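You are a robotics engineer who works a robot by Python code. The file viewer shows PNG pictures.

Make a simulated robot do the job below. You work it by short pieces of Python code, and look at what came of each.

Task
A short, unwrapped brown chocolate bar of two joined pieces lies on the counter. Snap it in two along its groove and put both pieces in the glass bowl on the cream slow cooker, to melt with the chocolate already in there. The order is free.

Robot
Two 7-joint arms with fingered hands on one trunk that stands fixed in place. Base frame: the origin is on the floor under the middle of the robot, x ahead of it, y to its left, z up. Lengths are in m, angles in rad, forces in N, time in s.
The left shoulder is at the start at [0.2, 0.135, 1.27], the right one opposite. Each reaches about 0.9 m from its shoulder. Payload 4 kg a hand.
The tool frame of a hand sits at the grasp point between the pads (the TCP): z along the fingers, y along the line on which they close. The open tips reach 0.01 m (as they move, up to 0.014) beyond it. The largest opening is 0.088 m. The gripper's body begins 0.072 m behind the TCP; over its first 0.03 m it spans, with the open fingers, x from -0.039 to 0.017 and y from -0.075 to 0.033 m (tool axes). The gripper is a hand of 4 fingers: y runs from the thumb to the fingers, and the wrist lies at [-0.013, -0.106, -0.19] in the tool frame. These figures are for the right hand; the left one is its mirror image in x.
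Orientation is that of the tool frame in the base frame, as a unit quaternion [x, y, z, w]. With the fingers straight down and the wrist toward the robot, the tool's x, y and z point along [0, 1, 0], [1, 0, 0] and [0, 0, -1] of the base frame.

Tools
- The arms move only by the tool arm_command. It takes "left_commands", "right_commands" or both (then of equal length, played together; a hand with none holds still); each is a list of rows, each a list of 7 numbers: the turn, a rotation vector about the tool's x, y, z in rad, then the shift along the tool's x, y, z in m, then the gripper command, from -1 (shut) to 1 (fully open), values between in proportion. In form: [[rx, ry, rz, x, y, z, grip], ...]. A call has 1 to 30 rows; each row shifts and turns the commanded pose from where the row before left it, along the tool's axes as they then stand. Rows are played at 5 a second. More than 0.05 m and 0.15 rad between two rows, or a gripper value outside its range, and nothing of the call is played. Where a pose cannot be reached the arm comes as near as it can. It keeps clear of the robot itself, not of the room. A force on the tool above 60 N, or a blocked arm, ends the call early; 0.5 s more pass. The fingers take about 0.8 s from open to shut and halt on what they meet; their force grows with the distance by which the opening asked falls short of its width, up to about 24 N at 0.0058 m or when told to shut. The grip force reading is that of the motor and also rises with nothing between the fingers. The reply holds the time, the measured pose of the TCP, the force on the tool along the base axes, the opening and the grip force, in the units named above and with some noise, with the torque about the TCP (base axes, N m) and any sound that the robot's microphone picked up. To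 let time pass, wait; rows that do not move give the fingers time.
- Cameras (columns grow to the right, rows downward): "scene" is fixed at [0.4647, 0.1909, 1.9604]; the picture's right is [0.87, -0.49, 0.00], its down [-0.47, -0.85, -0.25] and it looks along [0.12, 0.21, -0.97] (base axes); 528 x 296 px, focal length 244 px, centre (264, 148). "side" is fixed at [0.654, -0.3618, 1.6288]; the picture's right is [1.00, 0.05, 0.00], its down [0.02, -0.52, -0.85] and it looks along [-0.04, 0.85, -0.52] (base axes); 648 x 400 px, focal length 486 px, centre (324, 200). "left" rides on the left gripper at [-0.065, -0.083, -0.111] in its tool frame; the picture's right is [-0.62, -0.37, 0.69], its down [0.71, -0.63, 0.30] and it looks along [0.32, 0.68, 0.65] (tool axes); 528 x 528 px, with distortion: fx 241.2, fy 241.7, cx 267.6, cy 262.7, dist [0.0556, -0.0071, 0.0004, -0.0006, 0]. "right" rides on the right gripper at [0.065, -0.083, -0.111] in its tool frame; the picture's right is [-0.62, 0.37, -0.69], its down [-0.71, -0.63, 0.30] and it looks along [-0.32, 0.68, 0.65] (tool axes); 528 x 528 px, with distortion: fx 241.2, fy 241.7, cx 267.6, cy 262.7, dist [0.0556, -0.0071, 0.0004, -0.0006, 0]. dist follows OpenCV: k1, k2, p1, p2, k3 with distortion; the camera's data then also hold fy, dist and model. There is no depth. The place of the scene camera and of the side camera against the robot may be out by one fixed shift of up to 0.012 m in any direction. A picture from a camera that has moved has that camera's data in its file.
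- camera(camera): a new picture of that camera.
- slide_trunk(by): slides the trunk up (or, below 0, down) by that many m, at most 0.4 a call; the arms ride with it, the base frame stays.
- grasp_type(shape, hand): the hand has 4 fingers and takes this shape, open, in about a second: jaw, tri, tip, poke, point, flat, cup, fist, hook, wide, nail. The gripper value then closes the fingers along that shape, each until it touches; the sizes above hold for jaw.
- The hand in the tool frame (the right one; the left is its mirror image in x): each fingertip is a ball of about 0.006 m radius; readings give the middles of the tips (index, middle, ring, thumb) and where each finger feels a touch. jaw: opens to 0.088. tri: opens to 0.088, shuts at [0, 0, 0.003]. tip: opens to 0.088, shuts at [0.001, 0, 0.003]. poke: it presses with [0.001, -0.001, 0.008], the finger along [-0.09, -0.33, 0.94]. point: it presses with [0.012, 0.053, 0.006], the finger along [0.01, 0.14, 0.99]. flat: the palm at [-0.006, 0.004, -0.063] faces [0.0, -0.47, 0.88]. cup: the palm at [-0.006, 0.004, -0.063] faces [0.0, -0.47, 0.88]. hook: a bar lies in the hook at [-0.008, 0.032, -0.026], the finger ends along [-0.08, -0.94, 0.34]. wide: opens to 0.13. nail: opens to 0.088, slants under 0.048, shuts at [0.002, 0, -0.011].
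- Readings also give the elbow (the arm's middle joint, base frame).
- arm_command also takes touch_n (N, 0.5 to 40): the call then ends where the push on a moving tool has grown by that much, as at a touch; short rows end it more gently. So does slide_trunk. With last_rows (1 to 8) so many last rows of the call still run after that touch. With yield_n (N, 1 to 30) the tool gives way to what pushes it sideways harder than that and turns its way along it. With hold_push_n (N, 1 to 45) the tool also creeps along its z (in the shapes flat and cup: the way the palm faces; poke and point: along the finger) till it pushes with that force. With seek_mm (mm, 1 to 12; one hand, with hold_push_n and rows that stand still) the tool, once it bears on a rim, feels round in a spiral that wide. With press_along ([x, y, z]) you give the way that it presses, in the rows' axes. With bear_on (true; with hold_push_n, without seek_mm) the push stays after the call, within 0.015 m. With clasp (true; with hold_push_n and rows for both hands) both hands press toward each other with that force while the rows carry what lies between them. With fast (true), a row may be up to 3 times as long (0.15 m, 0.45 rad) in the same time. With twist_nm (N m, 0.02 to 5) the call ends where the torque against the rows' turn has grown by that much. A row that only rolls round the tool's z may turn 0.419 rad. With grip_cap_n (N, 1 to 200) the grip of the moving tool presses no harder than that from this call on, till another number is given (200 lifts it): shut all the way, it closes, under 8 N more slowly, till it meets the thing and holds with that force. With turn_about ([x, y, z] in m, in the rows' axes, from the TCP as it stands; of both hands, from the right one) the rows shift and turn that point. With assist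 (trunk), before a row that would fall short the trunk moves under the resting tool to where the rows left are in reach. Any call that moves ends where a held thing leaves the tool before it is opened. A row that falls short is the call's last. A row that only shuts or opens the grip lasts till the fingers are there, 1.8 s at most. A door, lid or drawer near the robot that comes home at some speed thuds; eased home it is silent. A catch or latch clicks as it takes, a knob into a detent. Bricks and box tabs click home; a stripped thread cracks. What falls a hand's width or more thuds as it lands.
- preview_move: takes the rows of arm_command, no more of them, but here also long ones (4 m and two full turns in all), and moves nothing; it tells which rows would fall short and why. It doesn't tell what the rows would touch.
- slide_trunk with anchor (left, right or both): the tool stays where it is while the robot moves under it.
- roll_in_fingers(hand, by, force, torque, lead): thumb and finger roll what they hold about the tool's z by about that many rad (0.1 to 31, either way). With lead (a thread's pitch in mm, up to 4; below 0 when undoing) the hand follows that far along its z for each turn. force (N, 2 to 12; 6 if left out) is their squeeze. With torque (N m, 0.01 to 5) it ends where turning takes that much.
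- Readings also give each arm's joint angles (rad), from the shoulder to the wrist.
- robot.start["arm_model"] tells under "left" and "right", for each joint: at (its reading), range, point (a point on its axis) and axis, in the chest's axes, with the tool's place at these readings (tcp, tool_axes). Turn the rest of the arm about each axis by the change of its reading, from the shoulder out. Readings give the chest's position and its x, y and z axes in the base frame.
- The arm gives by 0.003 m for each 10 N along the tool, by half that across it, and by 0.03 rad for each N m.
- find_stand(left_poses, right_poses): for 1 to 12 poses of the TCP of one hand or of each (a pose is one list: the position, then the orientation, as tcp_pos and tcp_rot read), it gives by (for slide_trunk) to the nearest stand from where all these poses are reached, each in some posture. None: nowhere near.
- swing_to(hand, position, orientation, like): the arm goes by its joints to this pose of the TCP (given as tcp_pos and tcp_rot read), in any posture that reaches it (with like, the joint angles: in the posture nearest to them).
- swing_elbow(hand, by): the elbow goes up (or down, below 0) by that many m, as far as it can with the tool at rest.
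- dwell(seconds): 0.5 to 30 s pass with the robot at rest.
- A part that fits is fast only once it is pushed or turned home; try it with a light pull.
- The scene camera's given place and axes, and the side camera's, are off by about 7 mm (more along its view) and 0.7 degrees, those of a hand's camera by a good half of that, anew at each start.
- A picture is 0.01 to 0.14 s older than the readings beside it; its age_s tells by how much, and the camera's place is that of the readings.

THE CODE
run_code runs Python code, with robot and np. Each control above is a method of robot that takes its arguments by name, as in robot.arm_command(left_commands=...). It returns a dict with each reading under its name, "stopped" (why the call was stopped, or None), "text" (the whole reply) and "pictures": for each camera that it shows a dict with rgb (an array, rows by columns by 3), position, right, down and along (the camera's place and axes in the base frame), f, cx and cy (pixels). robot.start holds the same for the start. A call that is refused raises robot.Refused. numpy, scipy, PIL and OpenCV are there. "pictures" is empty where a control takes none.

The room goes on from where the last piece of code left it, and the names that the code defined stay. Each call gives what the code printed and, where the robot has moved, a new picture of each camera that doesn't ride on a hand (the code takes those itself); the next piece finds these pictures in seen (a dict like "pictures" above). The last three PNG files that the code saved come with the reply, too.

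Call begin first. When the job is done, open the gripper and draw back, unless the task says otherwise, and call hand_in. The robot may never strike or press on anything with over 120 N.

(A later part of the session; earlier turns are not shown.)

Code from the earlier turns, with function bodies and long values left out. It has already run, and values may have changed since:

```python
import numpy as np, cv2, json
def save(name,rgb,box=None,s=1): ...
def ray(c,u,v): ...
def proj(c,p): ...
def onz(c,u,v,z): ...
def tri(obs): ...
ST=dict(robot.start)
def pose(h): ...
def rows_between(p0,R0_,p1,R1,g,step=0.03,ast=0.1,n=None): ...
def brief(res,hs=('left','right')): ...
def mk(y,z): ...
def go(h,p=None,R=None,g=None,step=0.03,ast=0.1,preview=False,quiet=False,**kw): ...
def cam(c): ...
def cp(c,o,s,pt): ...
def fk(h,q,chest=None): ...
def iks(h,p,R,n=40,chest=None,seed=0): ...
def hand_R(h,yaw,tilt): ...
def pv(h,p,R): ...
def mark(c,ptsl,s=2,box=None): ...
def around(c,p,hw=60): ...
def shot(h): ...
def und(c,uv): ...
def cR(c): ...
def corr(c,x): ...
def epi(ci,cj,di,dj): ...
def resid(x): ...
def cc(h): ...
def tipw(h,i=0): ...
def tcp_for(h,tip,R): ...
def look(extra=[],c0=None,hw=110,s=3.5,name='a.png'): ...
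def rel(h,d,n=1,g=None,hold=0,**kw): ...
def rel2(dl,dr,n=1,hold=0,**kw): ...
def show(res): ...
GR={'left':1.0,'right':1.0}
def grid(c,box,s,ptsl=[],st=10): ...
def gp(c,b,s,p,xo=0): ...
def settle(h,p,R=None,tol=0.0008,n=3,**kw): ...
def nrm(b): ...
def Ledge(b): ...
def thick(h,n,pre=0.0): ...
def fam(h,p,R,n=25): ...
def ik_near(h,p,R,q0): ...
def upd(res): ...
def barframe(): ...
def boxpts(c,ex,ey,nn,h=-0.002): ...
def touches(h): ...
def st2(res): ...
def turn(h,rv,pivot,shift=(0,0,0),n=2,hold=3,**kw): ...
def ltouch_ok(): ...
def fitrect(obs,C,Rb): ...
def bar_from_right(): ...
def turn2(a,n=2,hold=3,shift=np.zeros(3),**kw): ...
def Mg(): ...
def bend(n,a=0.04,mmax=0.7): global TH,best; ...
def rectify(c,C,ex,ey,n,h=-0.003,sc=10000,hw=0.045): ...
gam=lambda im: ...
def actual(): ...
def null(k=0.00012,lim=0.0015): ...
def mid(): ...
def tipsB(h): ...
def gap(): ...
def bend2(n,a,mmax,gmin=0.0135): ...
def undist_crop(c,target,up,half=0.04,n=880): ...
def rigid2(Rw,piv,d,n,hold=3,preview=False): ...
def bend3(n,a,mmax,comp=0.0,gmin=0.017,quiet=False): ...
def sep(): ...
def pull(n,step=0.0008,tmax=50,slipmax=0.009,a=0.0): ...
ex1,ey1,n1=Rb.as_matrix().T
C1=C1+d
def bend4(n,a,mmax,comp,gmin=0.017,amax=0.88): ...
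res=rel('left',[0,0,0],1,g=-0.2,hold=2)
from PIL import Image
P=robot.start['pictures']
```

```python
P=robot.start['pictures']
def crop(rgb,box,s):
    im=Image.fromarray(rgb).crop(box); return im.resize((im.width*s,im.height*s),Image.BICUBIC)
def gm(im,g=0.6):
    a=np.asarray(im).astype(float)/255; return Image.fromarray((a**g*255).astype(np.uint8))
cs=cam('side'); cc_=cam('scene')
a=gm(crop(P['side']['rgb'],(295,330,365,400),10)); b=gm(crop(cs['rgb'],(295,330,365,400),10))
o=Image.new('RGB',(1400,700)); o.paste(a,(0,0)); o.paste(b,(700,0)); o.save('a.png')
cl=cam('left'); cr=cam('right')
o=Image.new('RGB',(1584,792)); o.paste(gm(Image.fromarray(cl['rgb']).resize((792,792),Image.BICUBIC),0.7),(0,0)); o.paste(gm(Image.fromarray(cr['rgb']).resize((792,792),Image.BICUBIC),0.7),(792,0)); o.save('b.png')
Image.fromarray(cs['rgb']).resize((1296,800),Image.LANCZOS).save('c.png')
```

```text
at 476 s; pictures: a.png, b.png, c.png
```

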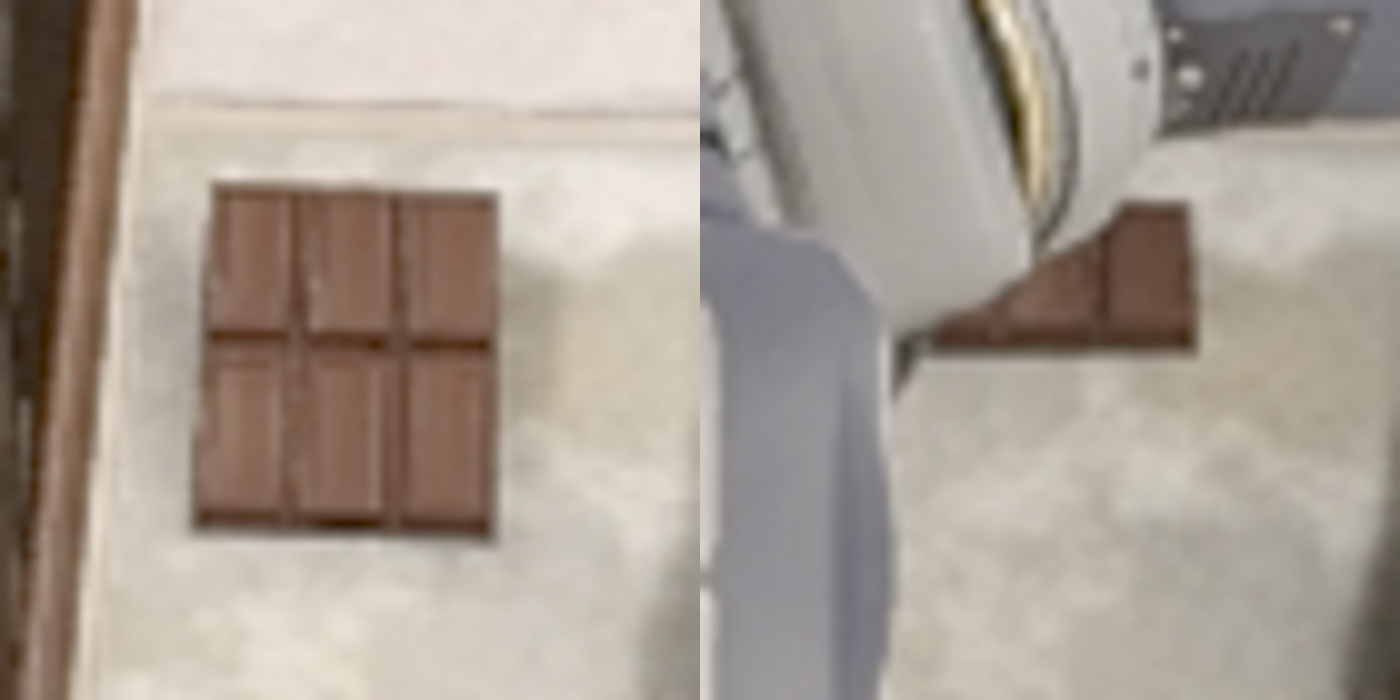

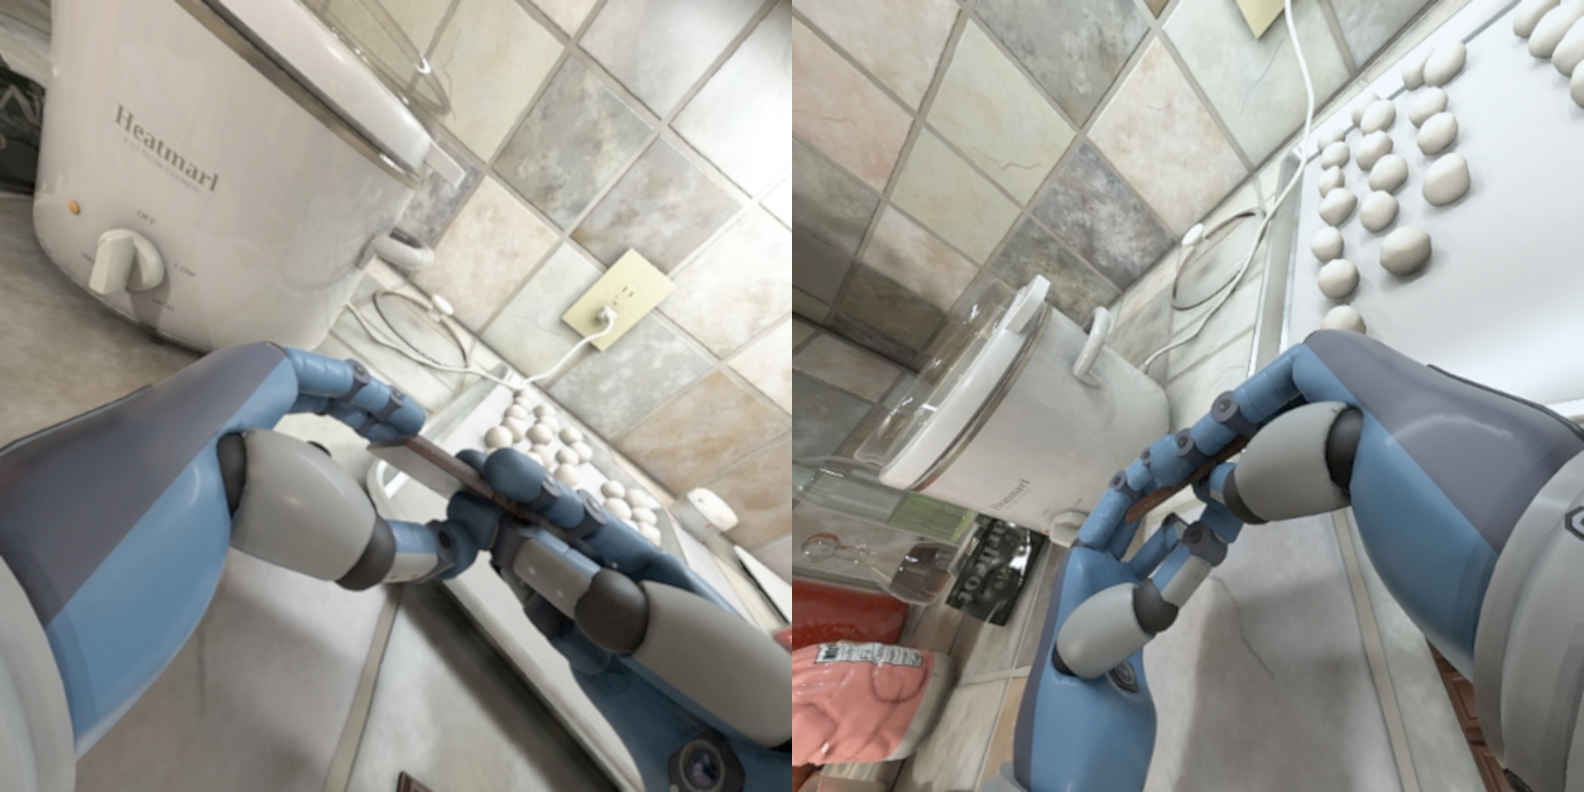

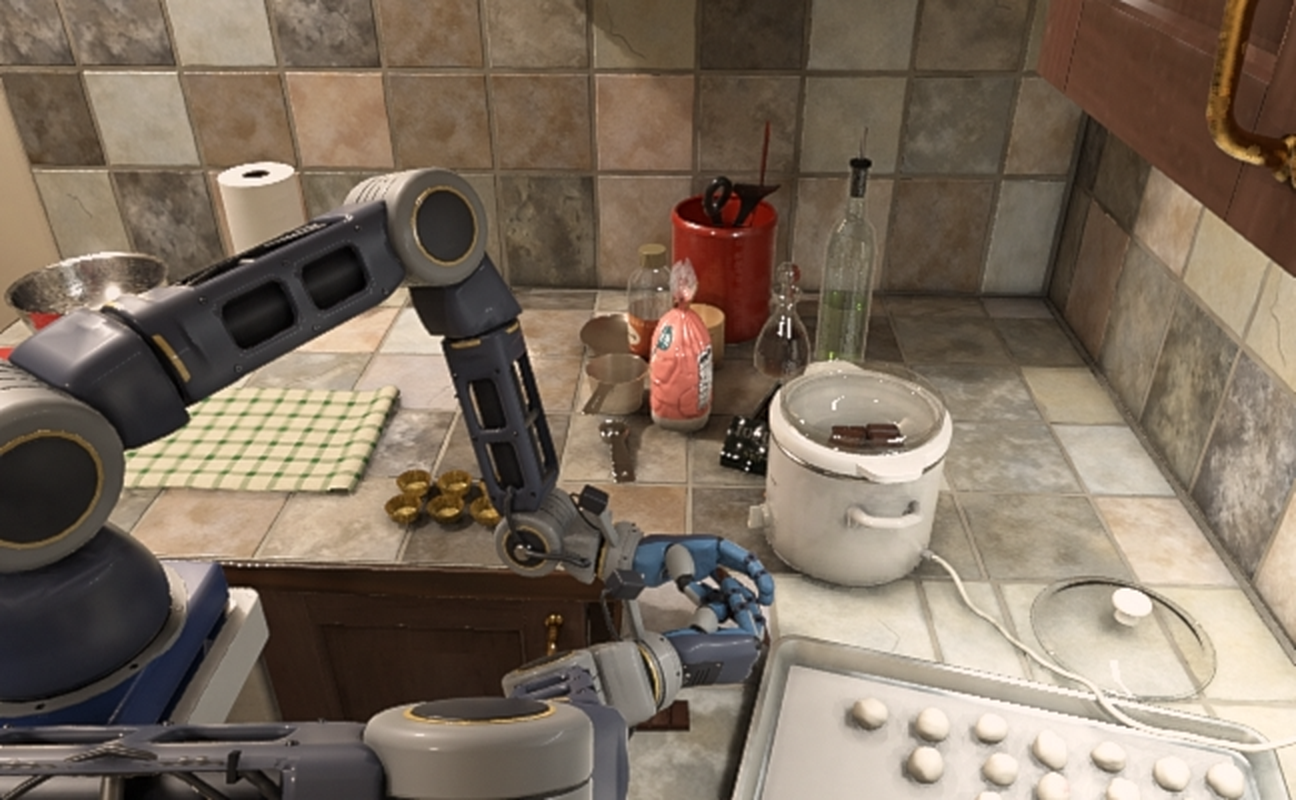

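```python
print(pose('left')[0],pose('right')[0],GR)
r=rel('left',-0.004*np.array([-0.78,-0.07,-0.63]),n=1,hold=1)
brief(r)
r=rel('left',0.05*ey1+np.array([0,0,0.003]),n=6,touch_n=8)
brief(r); print(r['stopped'])
cl=cam('left'); cr=cam('right'); cs=cam('side'); cc_=cam('scene')
o=Image.new('RGB',(1584,792)); o.paste(gm(Image.fromarray(cl['rgb']).resize((792,792),Image.BICUBIC),0.7),(0,0)); o.paste(gm(Image.fromarray(cr['rgb']).resize((792,792),Image.BICUBIC),0.7),(792,0)); o.save('b.png')
a=gm(crop(cs['rgb'],(320,250,420,350),7)); b=gm(crop(cc_['rgb'],(260,120,340,200),9))
o=Image.new('RGB',(1420,720)); o.paste(a,(0,0)); o.paste(b,(700,0)); o.save('a.png')
```

```text
[0.7055 0.3226 0.985 ] [0.6971 0.3069 1.0121] {'left': -0.2, 'right': -1}
t=477.4 stopped=None
  left p=[0.7079, 0.3202, 0.9878] q=[0.286, 0.686, -0.307, 0.594] F=[-1.4, -0.4, -2.7] T=[0.09, -0.09, -0.03] open=0.0351 gf=0.0
  right p=[0.698, 0.3064, 1.0135] q=[0.619, 0.372, 0.467, -0.51] F=[0.4, 1.0, 3.1] T=[0.0, 0.02, 0.02] open=0.0002 gf=24.3
t=480.4 stopped=None
  left p=[0.6975, 0.3708, 0.9979] q=[0.284, 0.687, -0.308, 0.593] F=[0.2, 0.4, -0.8] T=[0.0, 0.0, -0.01] open=0.0361 gf=0.1
  right p=[0.698, 0.306, 1.0126] q=[0.619, 0.373, 0.468, -0.509] F=[-0.2, 0.5, 0.2] T=[-0.01, 0.0, 0.02] open=0.0002 gf=23.7
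None
at 480 s; pictures: scene, side, b.png, a.png
```

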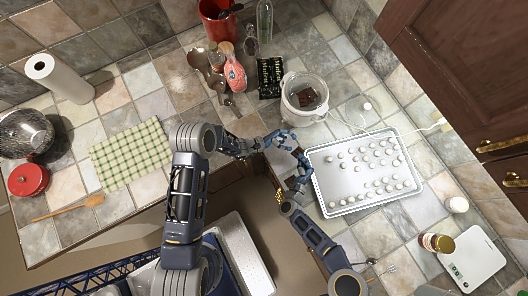

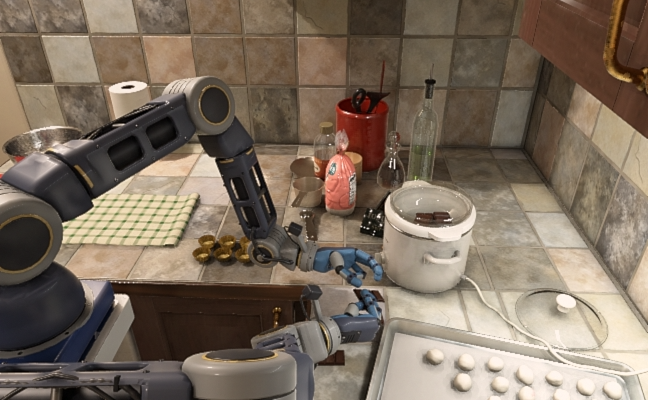

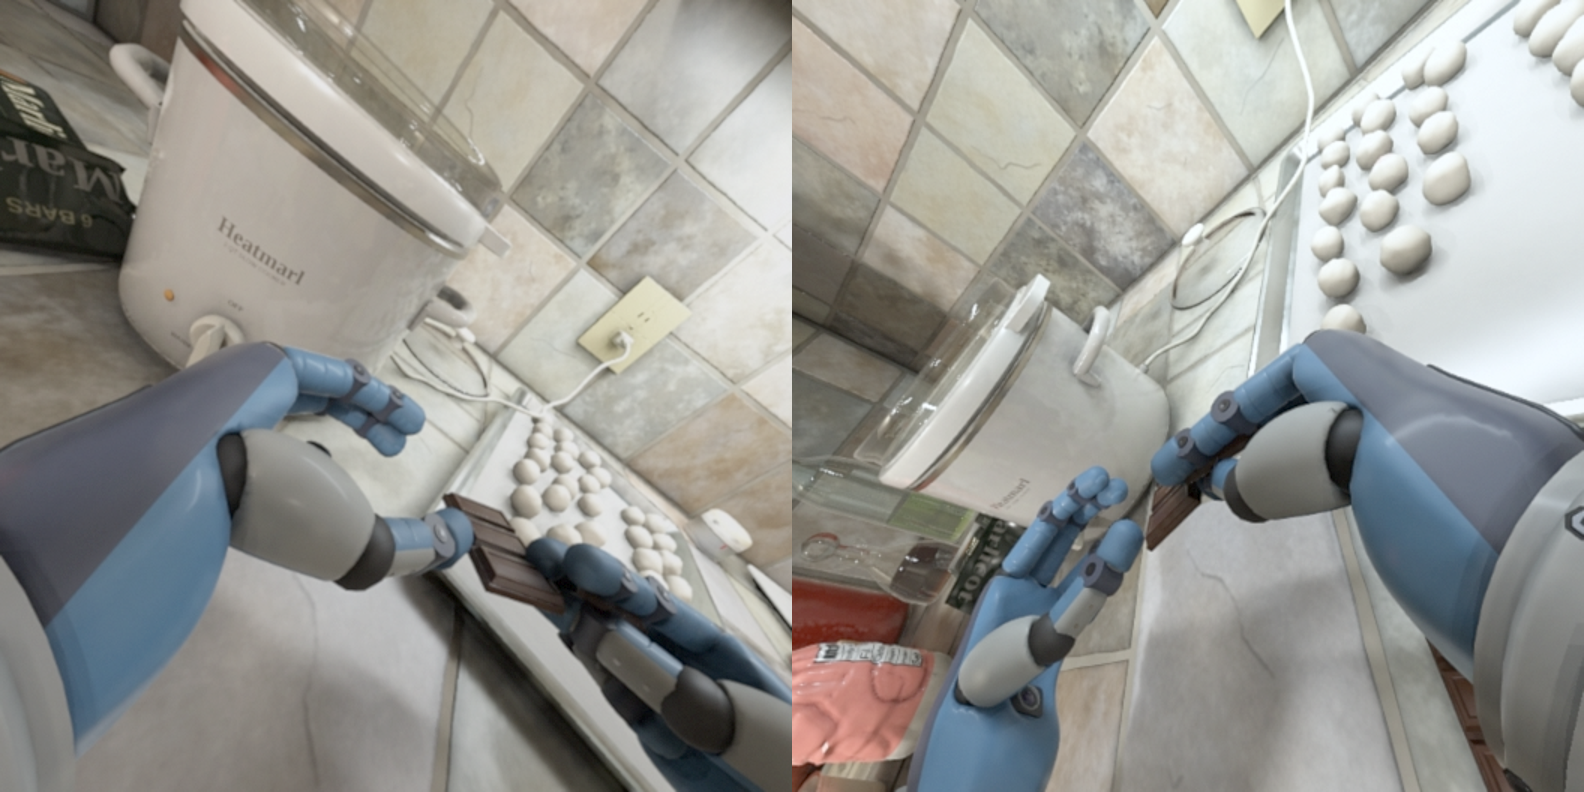

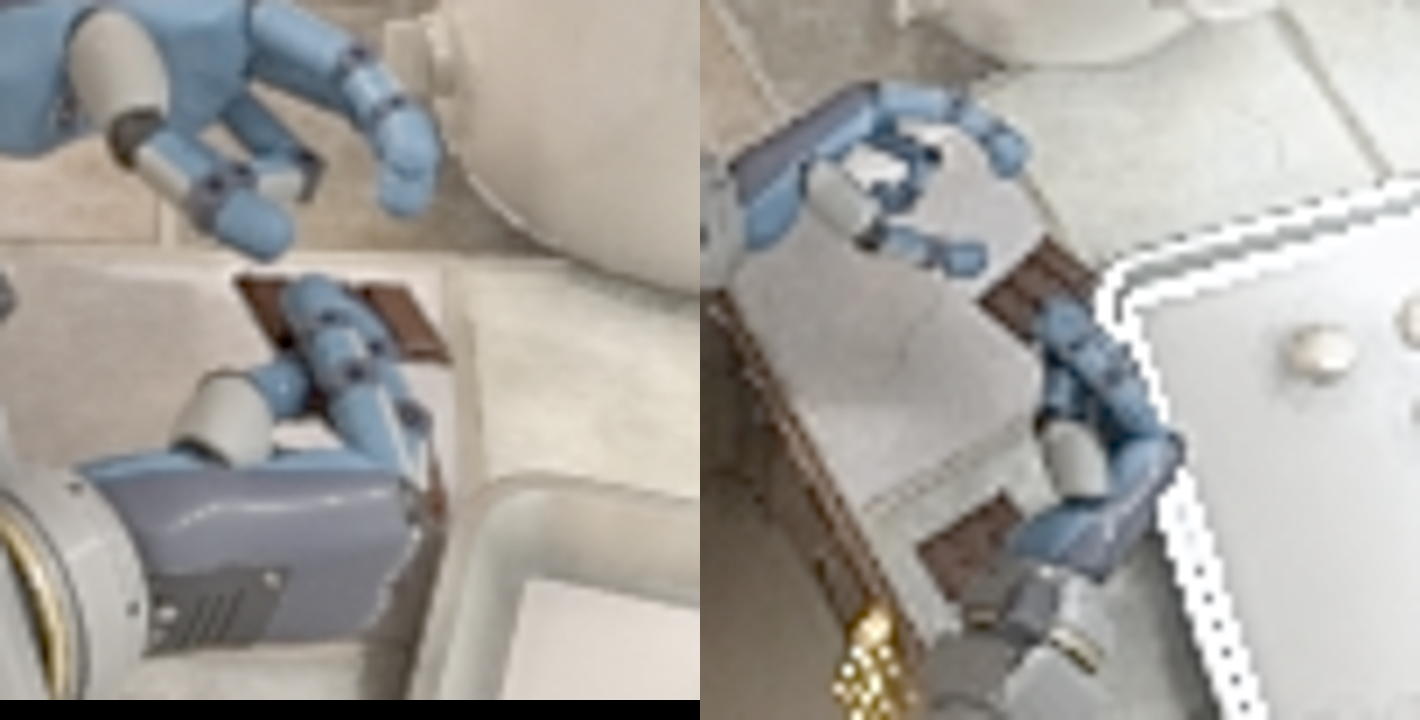

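```python
a=gm(crop(cl['rgb'],(280,310,440,470),5),0.55); b=gm(crop(cr['rgb'],(210,255,340,385),6),0.55)
o=Image.new('RGB',(1580,800)); o.paste(a,(0,0)); o.paste(b,(800,0)); o.save('a.png')
print(ST['right_fingertips'], touches('right'))
print([k for k in ST.keys()])
```

```text
[[0.004, -0.0093, -0.0019], [-0.0067, 0.0002, 0.0038], [-0.0215, -0.0028, -0.056], [-0.0152, 0.0048, -0.005]] [[-0.016, -0.0125, -0.0177], [-0.0061, -0.0017, -0.0059], None, [0.0014, -0.0068, -0.0068]]
['stopped', 'text', 'time_s', 'left_tcp_pos', 'left_tcp_rot', 'left_force', 'left_ft_torque', 'left_opening', 'left_gripper_force', 'left_shape', 'left_fingertips', 'left_joint angles', 'left_elbow', 'right_tcp_pos', 'right_tcp_rot', 'right_force', 'right_ft_torque', 'right_opening', 'right_gripper_force', 'right_shape', 'right_fingertips', 'right_joint angles', 'right_elbow', 'trunk travel left (down, up)', 'chest position', 'chest axes', 'pictures', 'arm_model', "right joints allow a turn about the tool's z of", "left joints allow a turn about the tool's z of", 'stopped in row 9 (right hand)', 'stopped in row 16 (left hand)', 'stops so far', 'stopped in row 4 (left hand)', 'heard', 'right_touch']
at 480 s; pictures: a.png
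```

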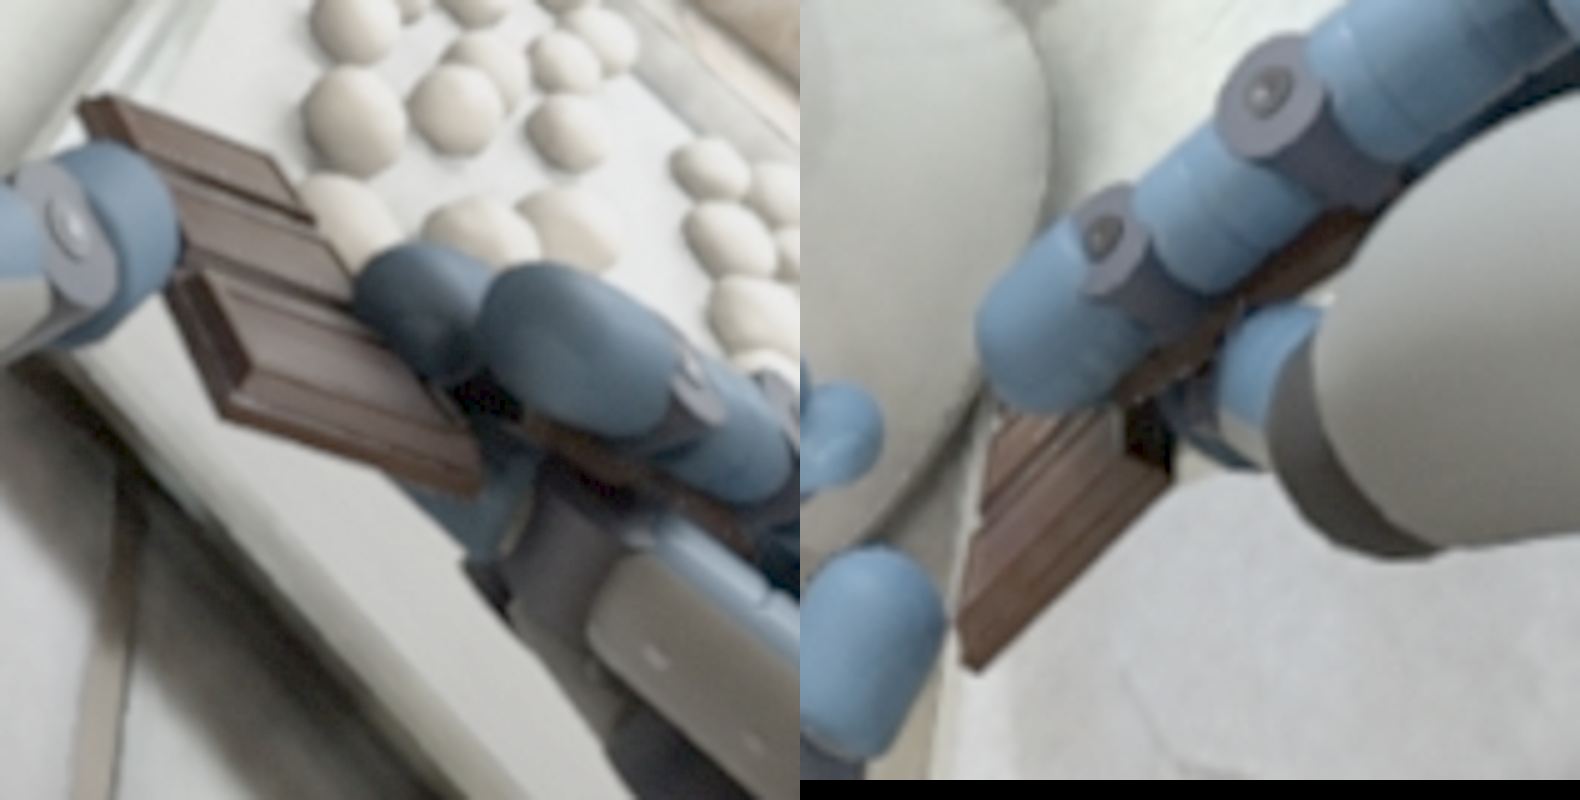

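```python
cL=cc('left'); cR=cc('right'); cs=cam('side'); cc_=cam('scene')
a=gm(crop(cL['rgb'],(280,310,440,470),5),0.55); b=gm(crop(cR['rgb'],(210,255,340,385),6),0.55)
o=Image.new('RGB',(1580,800)); o.paste(a,(0,0)); o.paste(b,(800,0)); o.save('a.png')
bl=(280,310); br=(210,255)
def G(c,b,s,p,xo=0): return gp(c,(b[0],b[1],0,0),s,p,xo)
A=[G(cL,bl,5,(222,415)),G(cR,br,6,(975,670),800)]
B=[G(cL,bl,5,(478,497)),G(cR,br,6,(1172,482),800)]
print(A[0][1:],tri(A)); print(tri(B))
p,R=pose('right'); print(p, [p+R.apply(t) for t in ST['right_fingertips']])
p,R=pose('left'); print(p, [p+R.apply(t) for t in ST['left_fingertips']])
```

```text
(323.9, 392.5) (array([0.6709, 0.3339, 0.9991]), [0.0006, 0.0006])
(array([0.6812, 0.303 , 1.0028]), [0.0004, 0.0004])
[0.698  0.306  1.0126] [array([0.69  , 0.306 , 1.0191]), array([0.697 , 0.3098, 1.006 ]), array([0.6781, 0.2521, 0.9952]), array([0.6972, 0.3003, 0.9969])]
[0.6975 0.3708 0.9979] [array([0.7188, 0.384 , 1.0026]), array([0.7165, 0.3838, 0.9887]), array([0.6599, 0.4035, 0.9823]), array([0.681 , 0.3536, 0.9997])]
at 480 s; pictures: a.png
```

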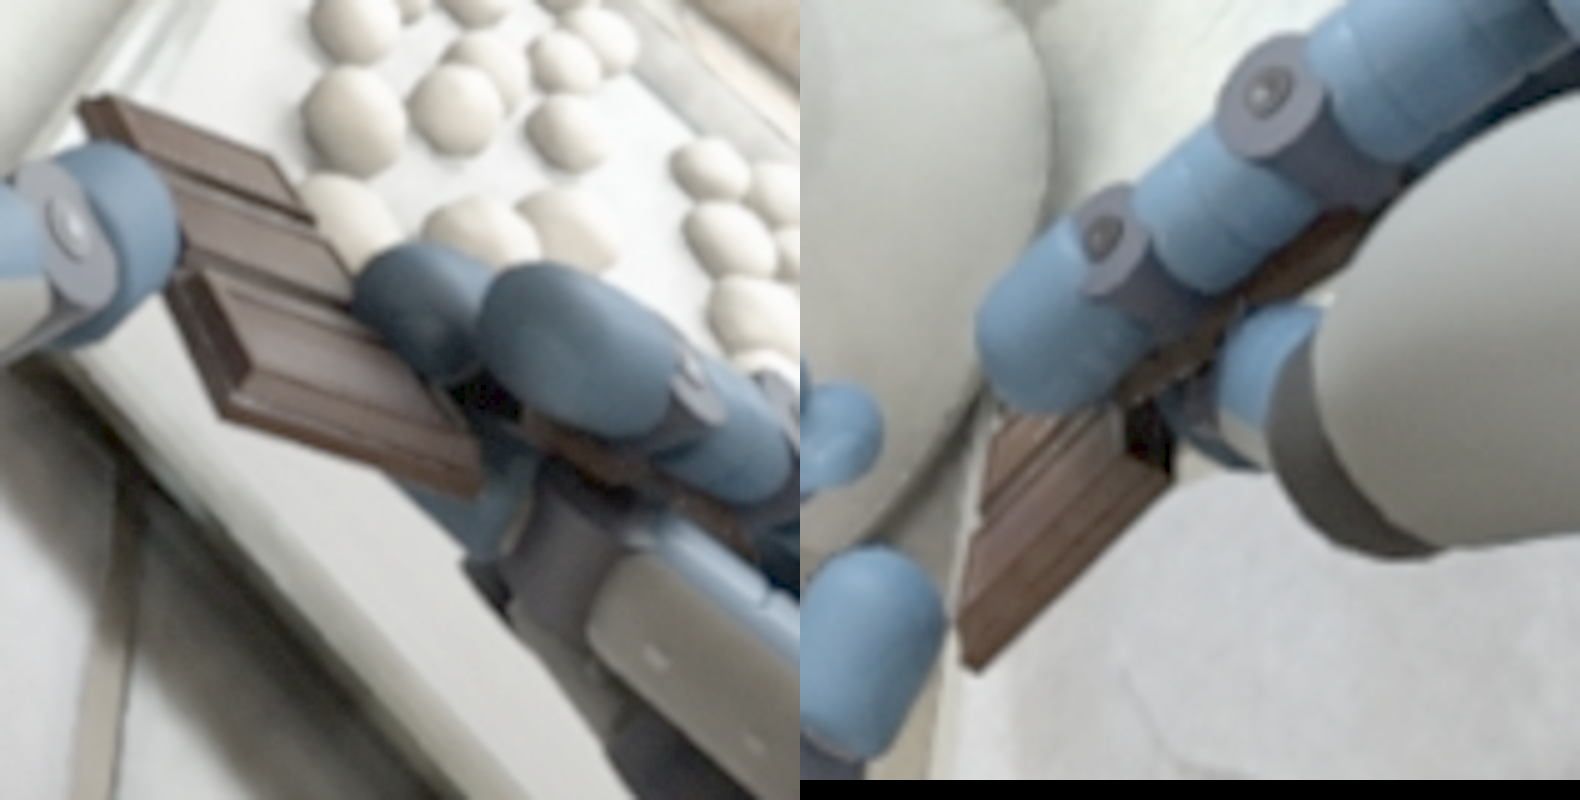

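```python
from scipy.optimize import least_squares
from scipy.spatial.transform import Rotation as Rot
Wp,Lp=0.027,0.01675
# model: u far(+), v outward(+), n up
obs=[((-Wp,Lp,-0.003),G(cL,bl,5,(222,415))),((-Wp,-Lp,-0.003),G(cL,bl,5,(478,497))),((Wp,Lp,-0.003),G(cL,bl,5,(79,110))),
     ((Wp-0.002,Lp-0.002,0.003),G(cL,bl,5,(112,94))),((Wp-0.002,-Lp+0.002,0.003),G(cL,bl,5,(272,157))),((-Wp+0.002,Lp-0.002,0.003),G(cL,bl,5,(250,378))),
     ((-Wp,Lp,-0.003),G(cR,br,6,(975,670),800)),((-Wp,-Lp,-0.003),G(cR,br,6,(1172,482),800))]
def fitp(obs,C0,R0):
    def f(x):
        R=Rot.from_rotvec(x[3:])*R0; e=[]
        for m,(c,u,v) in obs:
            e+=list(np.array(proj(c,C0+x[:3]+R.apply(m)))[:2]-[u,v])
        return np.array(e)
    s=least_squares(f,np.zeros(6),x_scale=[.001]*3+[.02]*3)
    return C0+s.x[:3],Rot.from_rotvec(s.x[3:])*R0,s.fun
Cp,Rp,e=fitp(obs,np.array([0.70,0.328,1.0]),Rot.from_rotvec([0,0,0.3]))
print(Cp,Rp.as_matrix().T,np.round(e,1))
cor=[Cp+Rp.apply([a*Wp,b*Lp,0]) for a in(-1,1) for b in(-1,1)]
print(np.round(cor,4))
from PIL import ImageDraw
def ov(c,box,s,pts,g=0.6):
    im=gm(crop(c['rgb'],box,s),g); d=ImageDraw.Draw(im)
    for p in pts:
        u,v=proj(c,p)[:2]; x=(u+0.5-box[0])*s; y=(v+0.5-box[1])*s
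        d.ellipse([x-3,y-3,x+3,y+3],outline=(0,255,0))
    return im
o=Image.new('RGB',(1420,720)); o.paste(ov(cs,(320,250,420,350),7,cor),(0,0)); o.paste(ov(cc_,(260,120,340,200),9,cor),(700,0)); o.save('a.png')
print('rcam',cR['position'],'lcam',cL['position'])
p,R=pose('right'); print('right axes',R.as_matrix().T, 'wrist',p+R.apply([-0.013,-0.106,-0.19]))
p,R=pose('left'); print('left axes',R.as_matrix().T, 'wrist',p+R.apply([0.013,-0.106,-0.19]))
print(hand_R('left',0,0).as_matrix().T, hand_R('left',0.3,0).as_matrix().T,hand_R('left',0,0.3).as_matrix().T)
```

```text
[0.701  0.3259 0.9942] [[ 0.9038  0.2659 -0.3354]
 [-0.3231  0.9378 -0.1272]
 [ 0.2807  0.2233  0.9335]] [-0.5  0.6  0.8  0.3 -1.2  0.8 -0.8 -0.7  1.4 -0.8  1.2 -3.6  1.5  2.3
  1.5  0.6]
[[0.682  0.303  1.0054]
 [0.6711 0.3344 1.0011]
 [0.7308 0.3173 0.9873]
 [0.7199 0.3488 0.983 ]]
rcam [0.6142 0.2121 1.1041] lcam [0.5791 0.4016 1.0832]
right axes [[ 0.284  -0.0146  0.9587]
 [ 0.9378 -0.2039 -0.2809]
 [ 0.1996  0.9789 -0.0442]] wrist [0.557  0.1418 1.0383]
left axes [[-0.1346  0.0249 -0.9906]
 [ 0.7562  0.6487 -0.0864]
 [ 0.6404 -0.7607 -0.1062]] wrist [0.4939 0.4469 1.0144]
[[ 0.  1.  0.]
 [ 1.  0.  0.]
 [ 0.  0. -1.]] [[ 0.2955  0.9553  0.    ]
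 [ 0.9553 -0.2955  0.    ]
 [ 0.      0.     -1.    ]] [[ 0.      1.      0.    ]
 [ 0.9553  0.      0.2955]
 [ 0.2955  0.     -0.9553]]
at 480 s; pictures: a.png
```

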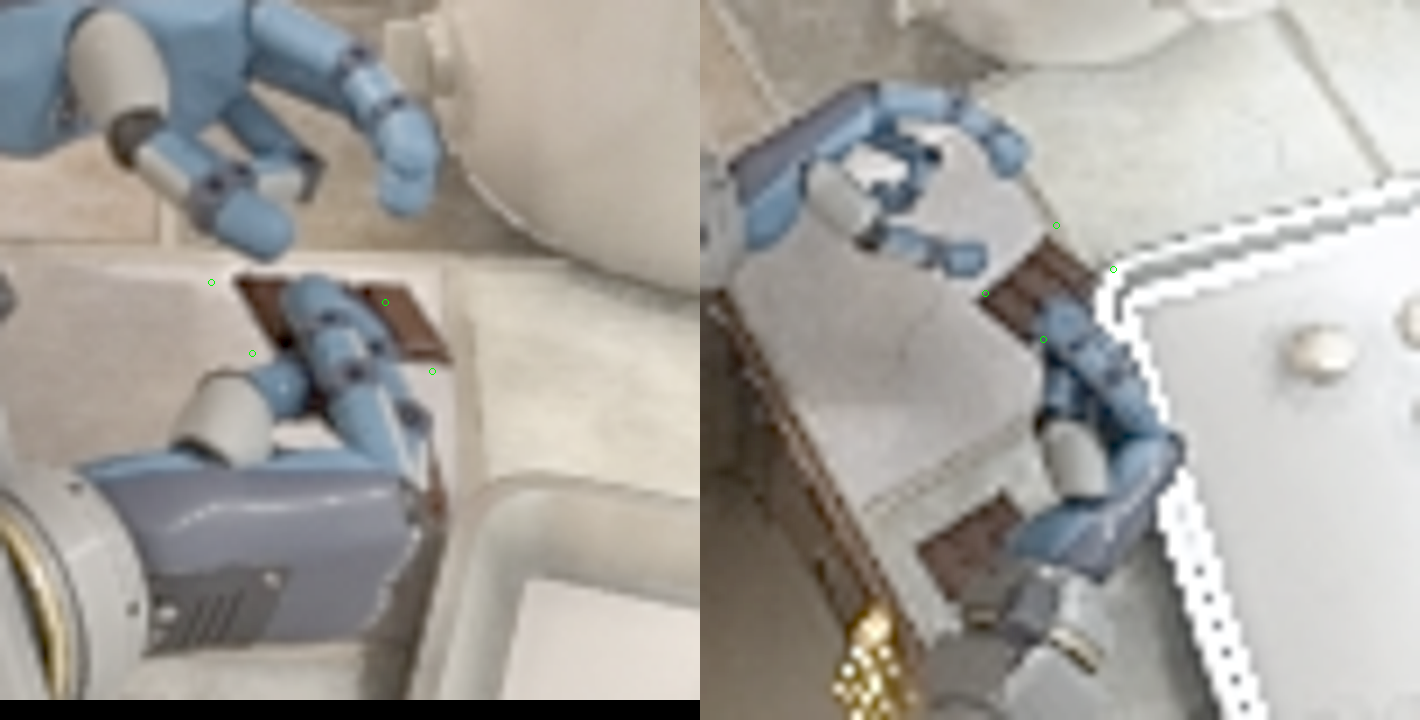

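```python
u_,v_,n_=Rp.as_matrix().T
zt=-(np.cos(0.1)*n_+np.sin(0.1)*v_)
Rg=mk(u_,zt); print(Rg.as_matrix().T)
_old_brief=brief
def bf(r,hs=('left','right')):
    _old_brief(r,hs)
    if 'heard' in r: print('  HEARD',r['heard'])
r=rel('left',0.012*v_,n=2,touch_n=5); bf(r,('left',))
r=rel('left',np.array([-0.01,0.0,0.075]),n=5); bf(r)
P1=Cp-0.075*zt+0.02*v_
print(P1)
print(pv('left',P1,Rg))
print(go('left',P1,Rg,preview=True))
```

```text
[[-0.3495  0.9108 -0.2198]
 [ 0.9038  0.2659 -0.3354]
 [-0.247  -0.3158 -0.9161]]
t=481.3 stopped=None
  left p=[0.6929, 0.3808, 0.9965] q=[0.284, 0.687, -0.308, 0.593] F=[-0.1, 0.1, 0.5] T=[-0.01, 0.0, 0.01] open=0.0361 gf=0.1
t=482.7 stopped=None
  left p=[0.6841, 0.3802, 1.0713] q=[0.284, 0.687, -0.308, 0.593] F=[-0.1, 0.2, -0.3] T=[0.01, 0.01, -0.05] open=0.0361 gf=0.1
  right p=[0.698, 0.306, 1.0127] q=[0.619, 0.373, 0.468, -0.509] F=[-0.4, 0.5, 1.0] T=[-0.03, -0.02, 0.0] open=0.0002 gf=23.5
[0.713  0.3683 1.0604]
left 11 every row is in reach
left fingertips at the last pose, as now bent (base frame): [[0.736, 0.369, 1.051], [0.731, 0.382, 1.048], [0.711, 0.402, 1.1], [0.69, 0.363, 1.066]]
None
every row is in reach
left fingertips at the last pose, as now bent (base frame): [[0.736, 0.369, 1.051], [0.731, 0.382, 1.048], [0.711, 0.402, 1.101], [0.69, 0.363, 1.066]]
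{'stopped': None, 'text': 'every row is in reach\nleft fingertips at the last pose, as now bent (base frame): [[0.736, 0.369, 1.051], [0.731, 0.382, 1.048], [0.711, 0.402, 1.101], [0.69, 0.363, 1.066]]', 'every row is in reach': '', 'left fingertips at the last pose, as now bent (base frame)': [[0.736, 0.369, 1.051], [0.731, 0.382, 1.048], [0.711, 0.402, 1.101], [0.69, 0.363, 1.066]], 'pictures': {}}
at 483 s; pictures: scene, side
```

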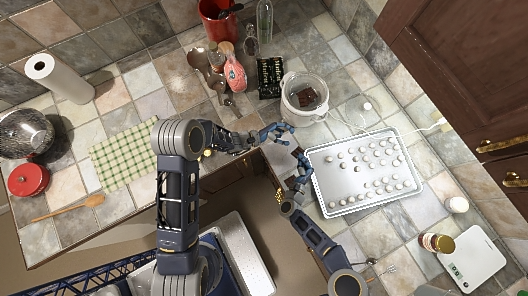

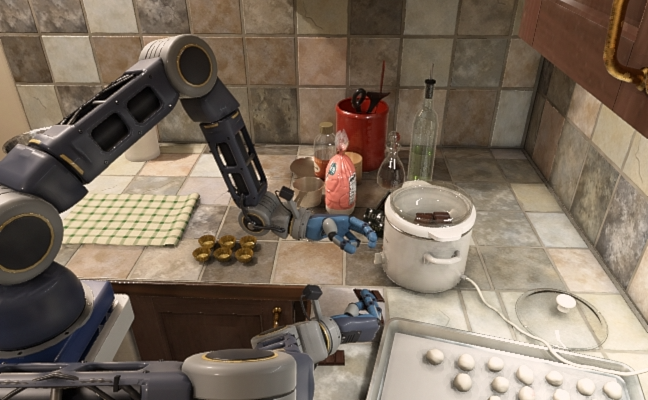

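```python
r=go('left',np.array([0.69,0.365,1.08]),Rg,g=0.65,step=0.02,ast=0.09); 
P1=Cp-0.045*zt+0.003*v_
r=go('left',P1,Rg,step=0.01,touch_n=6); bf(r)
cL=cc('left'); cR=cc('right')
cor=[Cp+Rp.apply([a*Wp,b*Lp,-0.003]) for a in(-1,1) for b in(-1,1)]
print([np.round(proj(cL,p)[:2]) for p in cor])
u0,v0=map(int,proj(cL,Cp)[:2]); bl=(u0-70,v0-70,u0+70,v0+70); br=(210,255,340,385)
o=Image.new('RGB',(1640,840)); o.paste(ov(cL,bl,6,cor,0.55),(0,0)); o.paste(ov(cR,br,6,cor,0.55),(840,0)); o.save('a.png'); print(bl)
Image.fromarray(cL['rgb']).resize((792,792),Image.BICUBIC).save('b.png')
```

```text
t=486.8 stopped=None
  left p=[0.6897, 0.3664, 1.079] q=[0.569, 0.797, -0.203, -0.008] F=[0.0, 0.0, 0.5] T=[-0.02, -0.03, -0.02] open=0.0722 gf=0.0
t=489.5 stopped=None
  left p=[0.7108, 0.3424, 1.0348] q=[0.57, 0.796, -0.204, -0.006] F=[0.7, 0.3, 0.8] T=[0.0, 0.02, 0.01] open=0.0722 gf=0.0
t=489.5 stopped=None
  left p=[0.7108, 0.3424, 1.0348] q=[0.57, 0.796, -0.204, -0.006] F=[0.7, 0.3, 0.8] T=[0.0, 0.02, 0.01] open=0.0722 gf=0.0
  right p=[0.6981, 0.3059, 1.0127] q=[0.619, 0.373, 0.468, -0.509] F=[-0.5, 0.6, 0.0] T=[-0.01, 0.01, 0.01] open=0.0002 gf=24.2
Traceback (most recent call last):
  File "code77", line 4, in <module>
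    cL=cc('left'); cR=cc('right')
  File "code12", line 59, in cc
    def cc(h): return corr(cam(h),CAL[h])
                      ~~~~^^^^^^^^^^^^^^^
  File "code12", line 13, in corr
    R=cR(c);R2_=R@Rot.from_rotvec(x[3:]).as_matrix();d=dict(c)
TypeError: 'dict' object is not callable
at 489 s; pictures: scene, side
```

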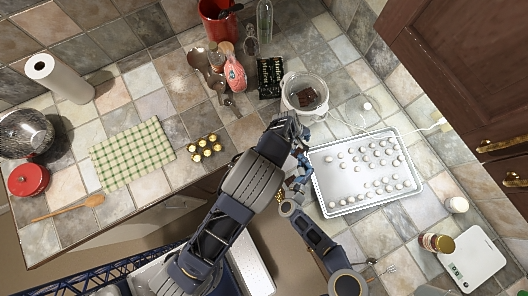

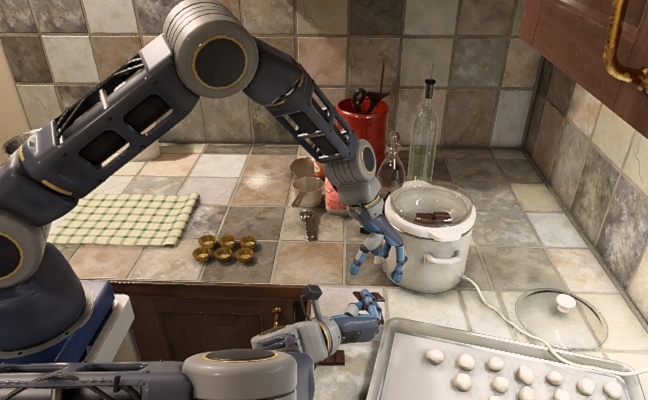

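```python
oldR=cR; oldL=cL
def cR(c): return np.column_stack([c['right'],c['down'],c['along']])
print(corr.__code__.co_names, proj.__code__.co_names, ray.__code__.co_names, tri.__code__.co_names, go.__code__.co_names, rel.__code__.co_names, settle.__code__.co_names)
kL=cc('left'); kR=cc('right')
print(np.round(kR['along'],3),np.round(oldR['along'],3),kR['position'],oldR['position'])
cor=[Cp+Rp.apply([a*Wp,b*Lp,-0.003]) for a in(-1,1) for b in(-1,1)]
print([np.round(proj(kL,p)[:2]) for p in cor])
u0,v0=map(int,proj(kL,Cp)[:2]); bl=(u0-70,v0-70,u0+70,v0+70); br=(210,255,340,385)
o=Image.new('RGB',(1640,840)); o.paste(ov(kL,bl,6,cor,0.55),(0,0)); o.paste(ov(kR,br,6,cor,0.55),(840,0)); o.save('a.png'); print(bl)
Image.fromarray(kL['rgb']).resize((792,792),Image.BICUBIC).save('b.png')
```

```text
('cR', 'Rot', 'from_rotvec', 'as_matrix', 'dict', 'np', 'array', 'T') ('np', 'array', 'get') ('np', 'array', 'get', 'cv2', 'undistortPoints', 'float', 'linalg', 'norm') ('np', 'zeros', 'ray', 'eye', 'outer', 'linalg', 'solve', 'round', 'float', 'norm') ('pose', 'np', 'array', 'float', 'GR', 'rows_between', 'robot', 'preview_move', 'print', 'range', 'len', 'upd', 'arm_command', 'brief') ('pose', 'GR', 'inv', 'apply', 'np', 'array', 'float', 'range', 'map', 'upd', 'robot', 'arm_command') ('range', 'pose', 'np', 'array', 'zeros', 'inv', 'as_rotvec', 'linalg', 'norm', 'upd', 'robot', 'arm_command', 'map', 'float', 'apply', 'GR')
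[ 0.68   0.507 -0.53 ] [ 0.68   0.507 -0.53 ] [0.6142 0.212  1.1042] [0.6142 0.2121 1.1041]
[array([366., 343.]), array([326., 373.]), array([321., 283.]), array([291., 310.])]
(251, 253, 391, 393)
at 489 s; pictures: a.png, b.png
```

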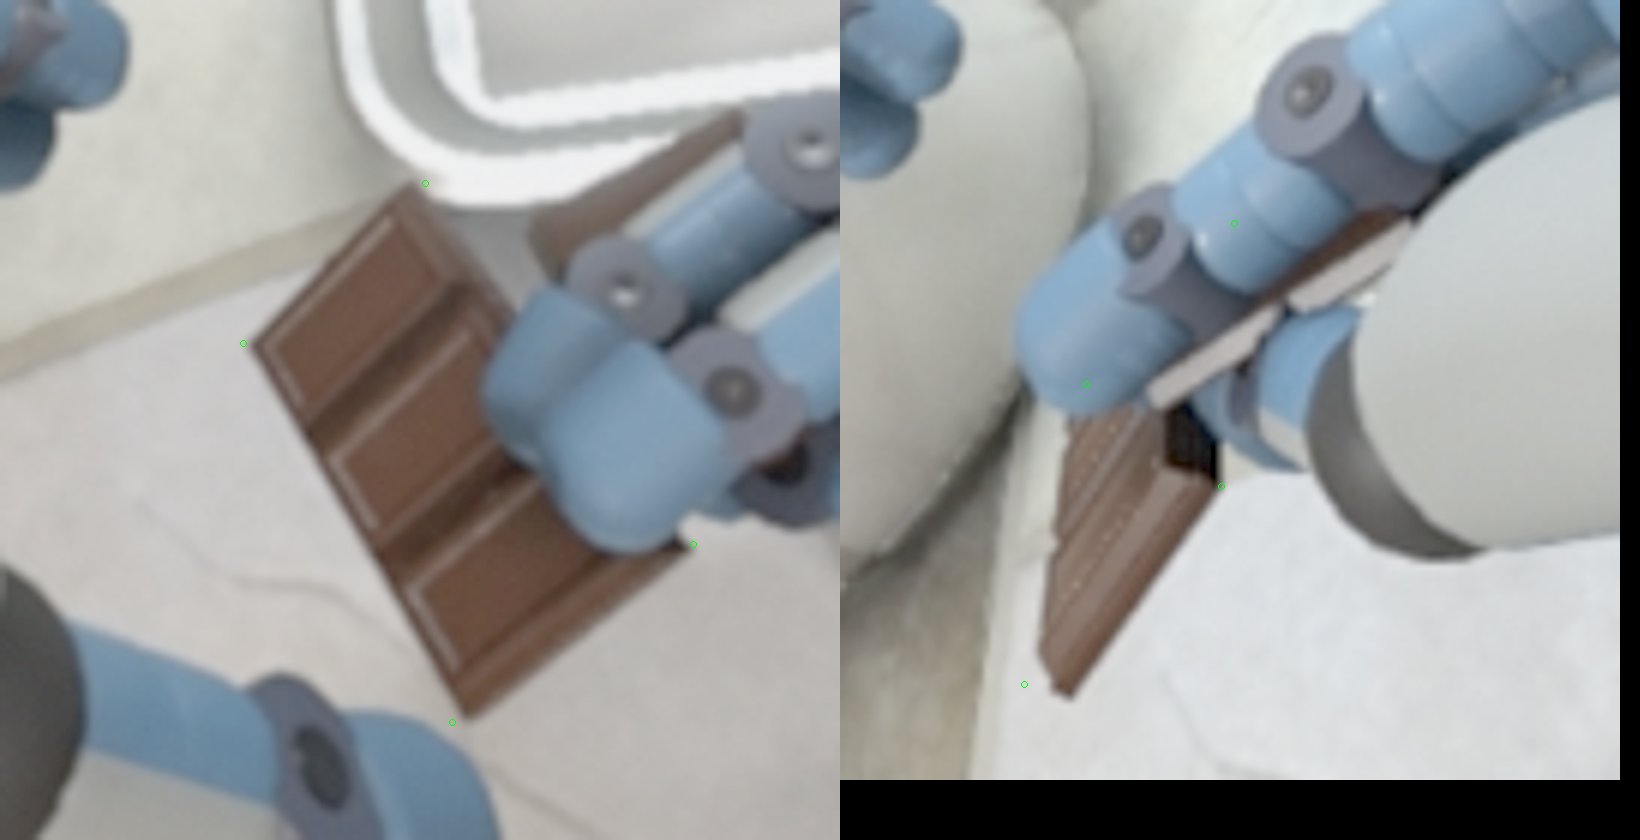

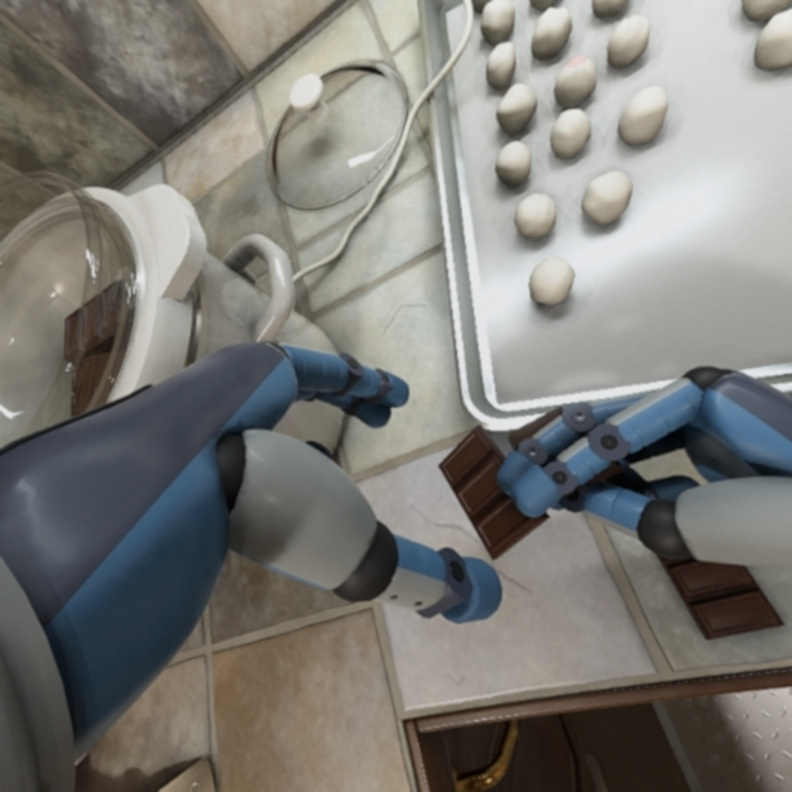

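```python
obs=[((-Wp,Lp,-0.003),G(kL,bl,6,(470,720))),((-Wp,-Lp,-0.003),G(kL,bl,6,(693,545))),((Wp,Lp,-0.001),G(kL,bl,6,(249,345))),((Wp,-Lp,-0.001),G(kL,bl,6,(413,182))),
     ((-Wp,Lp,-0.003),G(kR,br,6,(1070,699),840)),((-Wp,-Lp,-0.003),G(kR,br,6,(1220,487),840))]
print(tri([obs[0][1],obs[4][1]]),tri([obs[1][1],obs[5][1]]))
Cp,Rp,e=fitp(obs,Cp,Rp); print(Cp,Rp.as_matrix().T,np.round(e,1))
u_,v_,n_=Rp.as_matrix().T
zt=-n_; Rg=mk(u_,zt); print('rot change',(pose('left')[1].inv()*Rg).as_rotvec())
Pg=Cp+0.003*v_+0.002*n_
r=go('left',Pg-0.02*zt,Rg,step=0.012,quiet=True)
r=go('left',Pg,Rg,step=0.007,touch_n=4); bf(r)
print(Pg)
kL=cc('left'); kR=cc('right')
cor=[Cp+Rp.apply([a*Wp,b*Lp,-0.003]) for a in(-1,1) for b in(-1,1)]
u0,v0=map(int,proj(kL,Cp)[:2]); bl=(u0-80,v0-80,u0+80,v0+80); br=(195,240,355,400)
o=Image.new('RGB',(1600,800)); o.paste(ov(kL,bl,5,cor,0.55),(0,0)); o.paste(ov(kR,br,5,cor,0.55),(800,0)); o.save('a.png'); print(bl)
```

```text
(array([0.6698, 0.3327, 0.9928]), [0.0004, 0.0004]) (array([0.6811, 0.3024, 1.0027]), [0.0, 0.0])
[0.7006 0.3259 0.9918] [[ 0.9098  0.2664 -0.3183]
 [-0.3553  0.8963 -0.2652]
 [ 0.2147  0.3544  0.9101]] [ 0.4  0.1 -0.4 -0.4  0.3 -0.2 -0.1 -0.9 -0.8  0.9  0.4  0. ]
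rot change [-0.013  -0.0442  0.0056]
t=491.9 stopped=None
  left p=[0.7011, 0.3285, 0.9929] q=[0.568, 0.796, -0.211, 0.018] F=[-0.4, 0.0, 0.0] T=[-0.01, -0.03, -0.03] open=0.0722 gf=0.0
t=491.9 stopped=None
  left p=[0.7011, 0.3285, 0.9929] q=[0.568, 0.796, -0.211, 0.018] F=[-0.4, 0.0, 0.0] T=[-0.01, -0.03, -0.03] open=0.0722 gf=0.0
  right p=[0.6981, 0.3058, 1.0127] q=[0.619, 0.373, 0.468, -0.509] F=[-0.2, 1.2, 0.3] T=[0.0, 0.02, -0.01] open=0.0002 gf=24.1
[0.6999 0.3293 0.9928]
(203, 233, 363, 393)
at 492 s; pictures: scene, side, a.png
```

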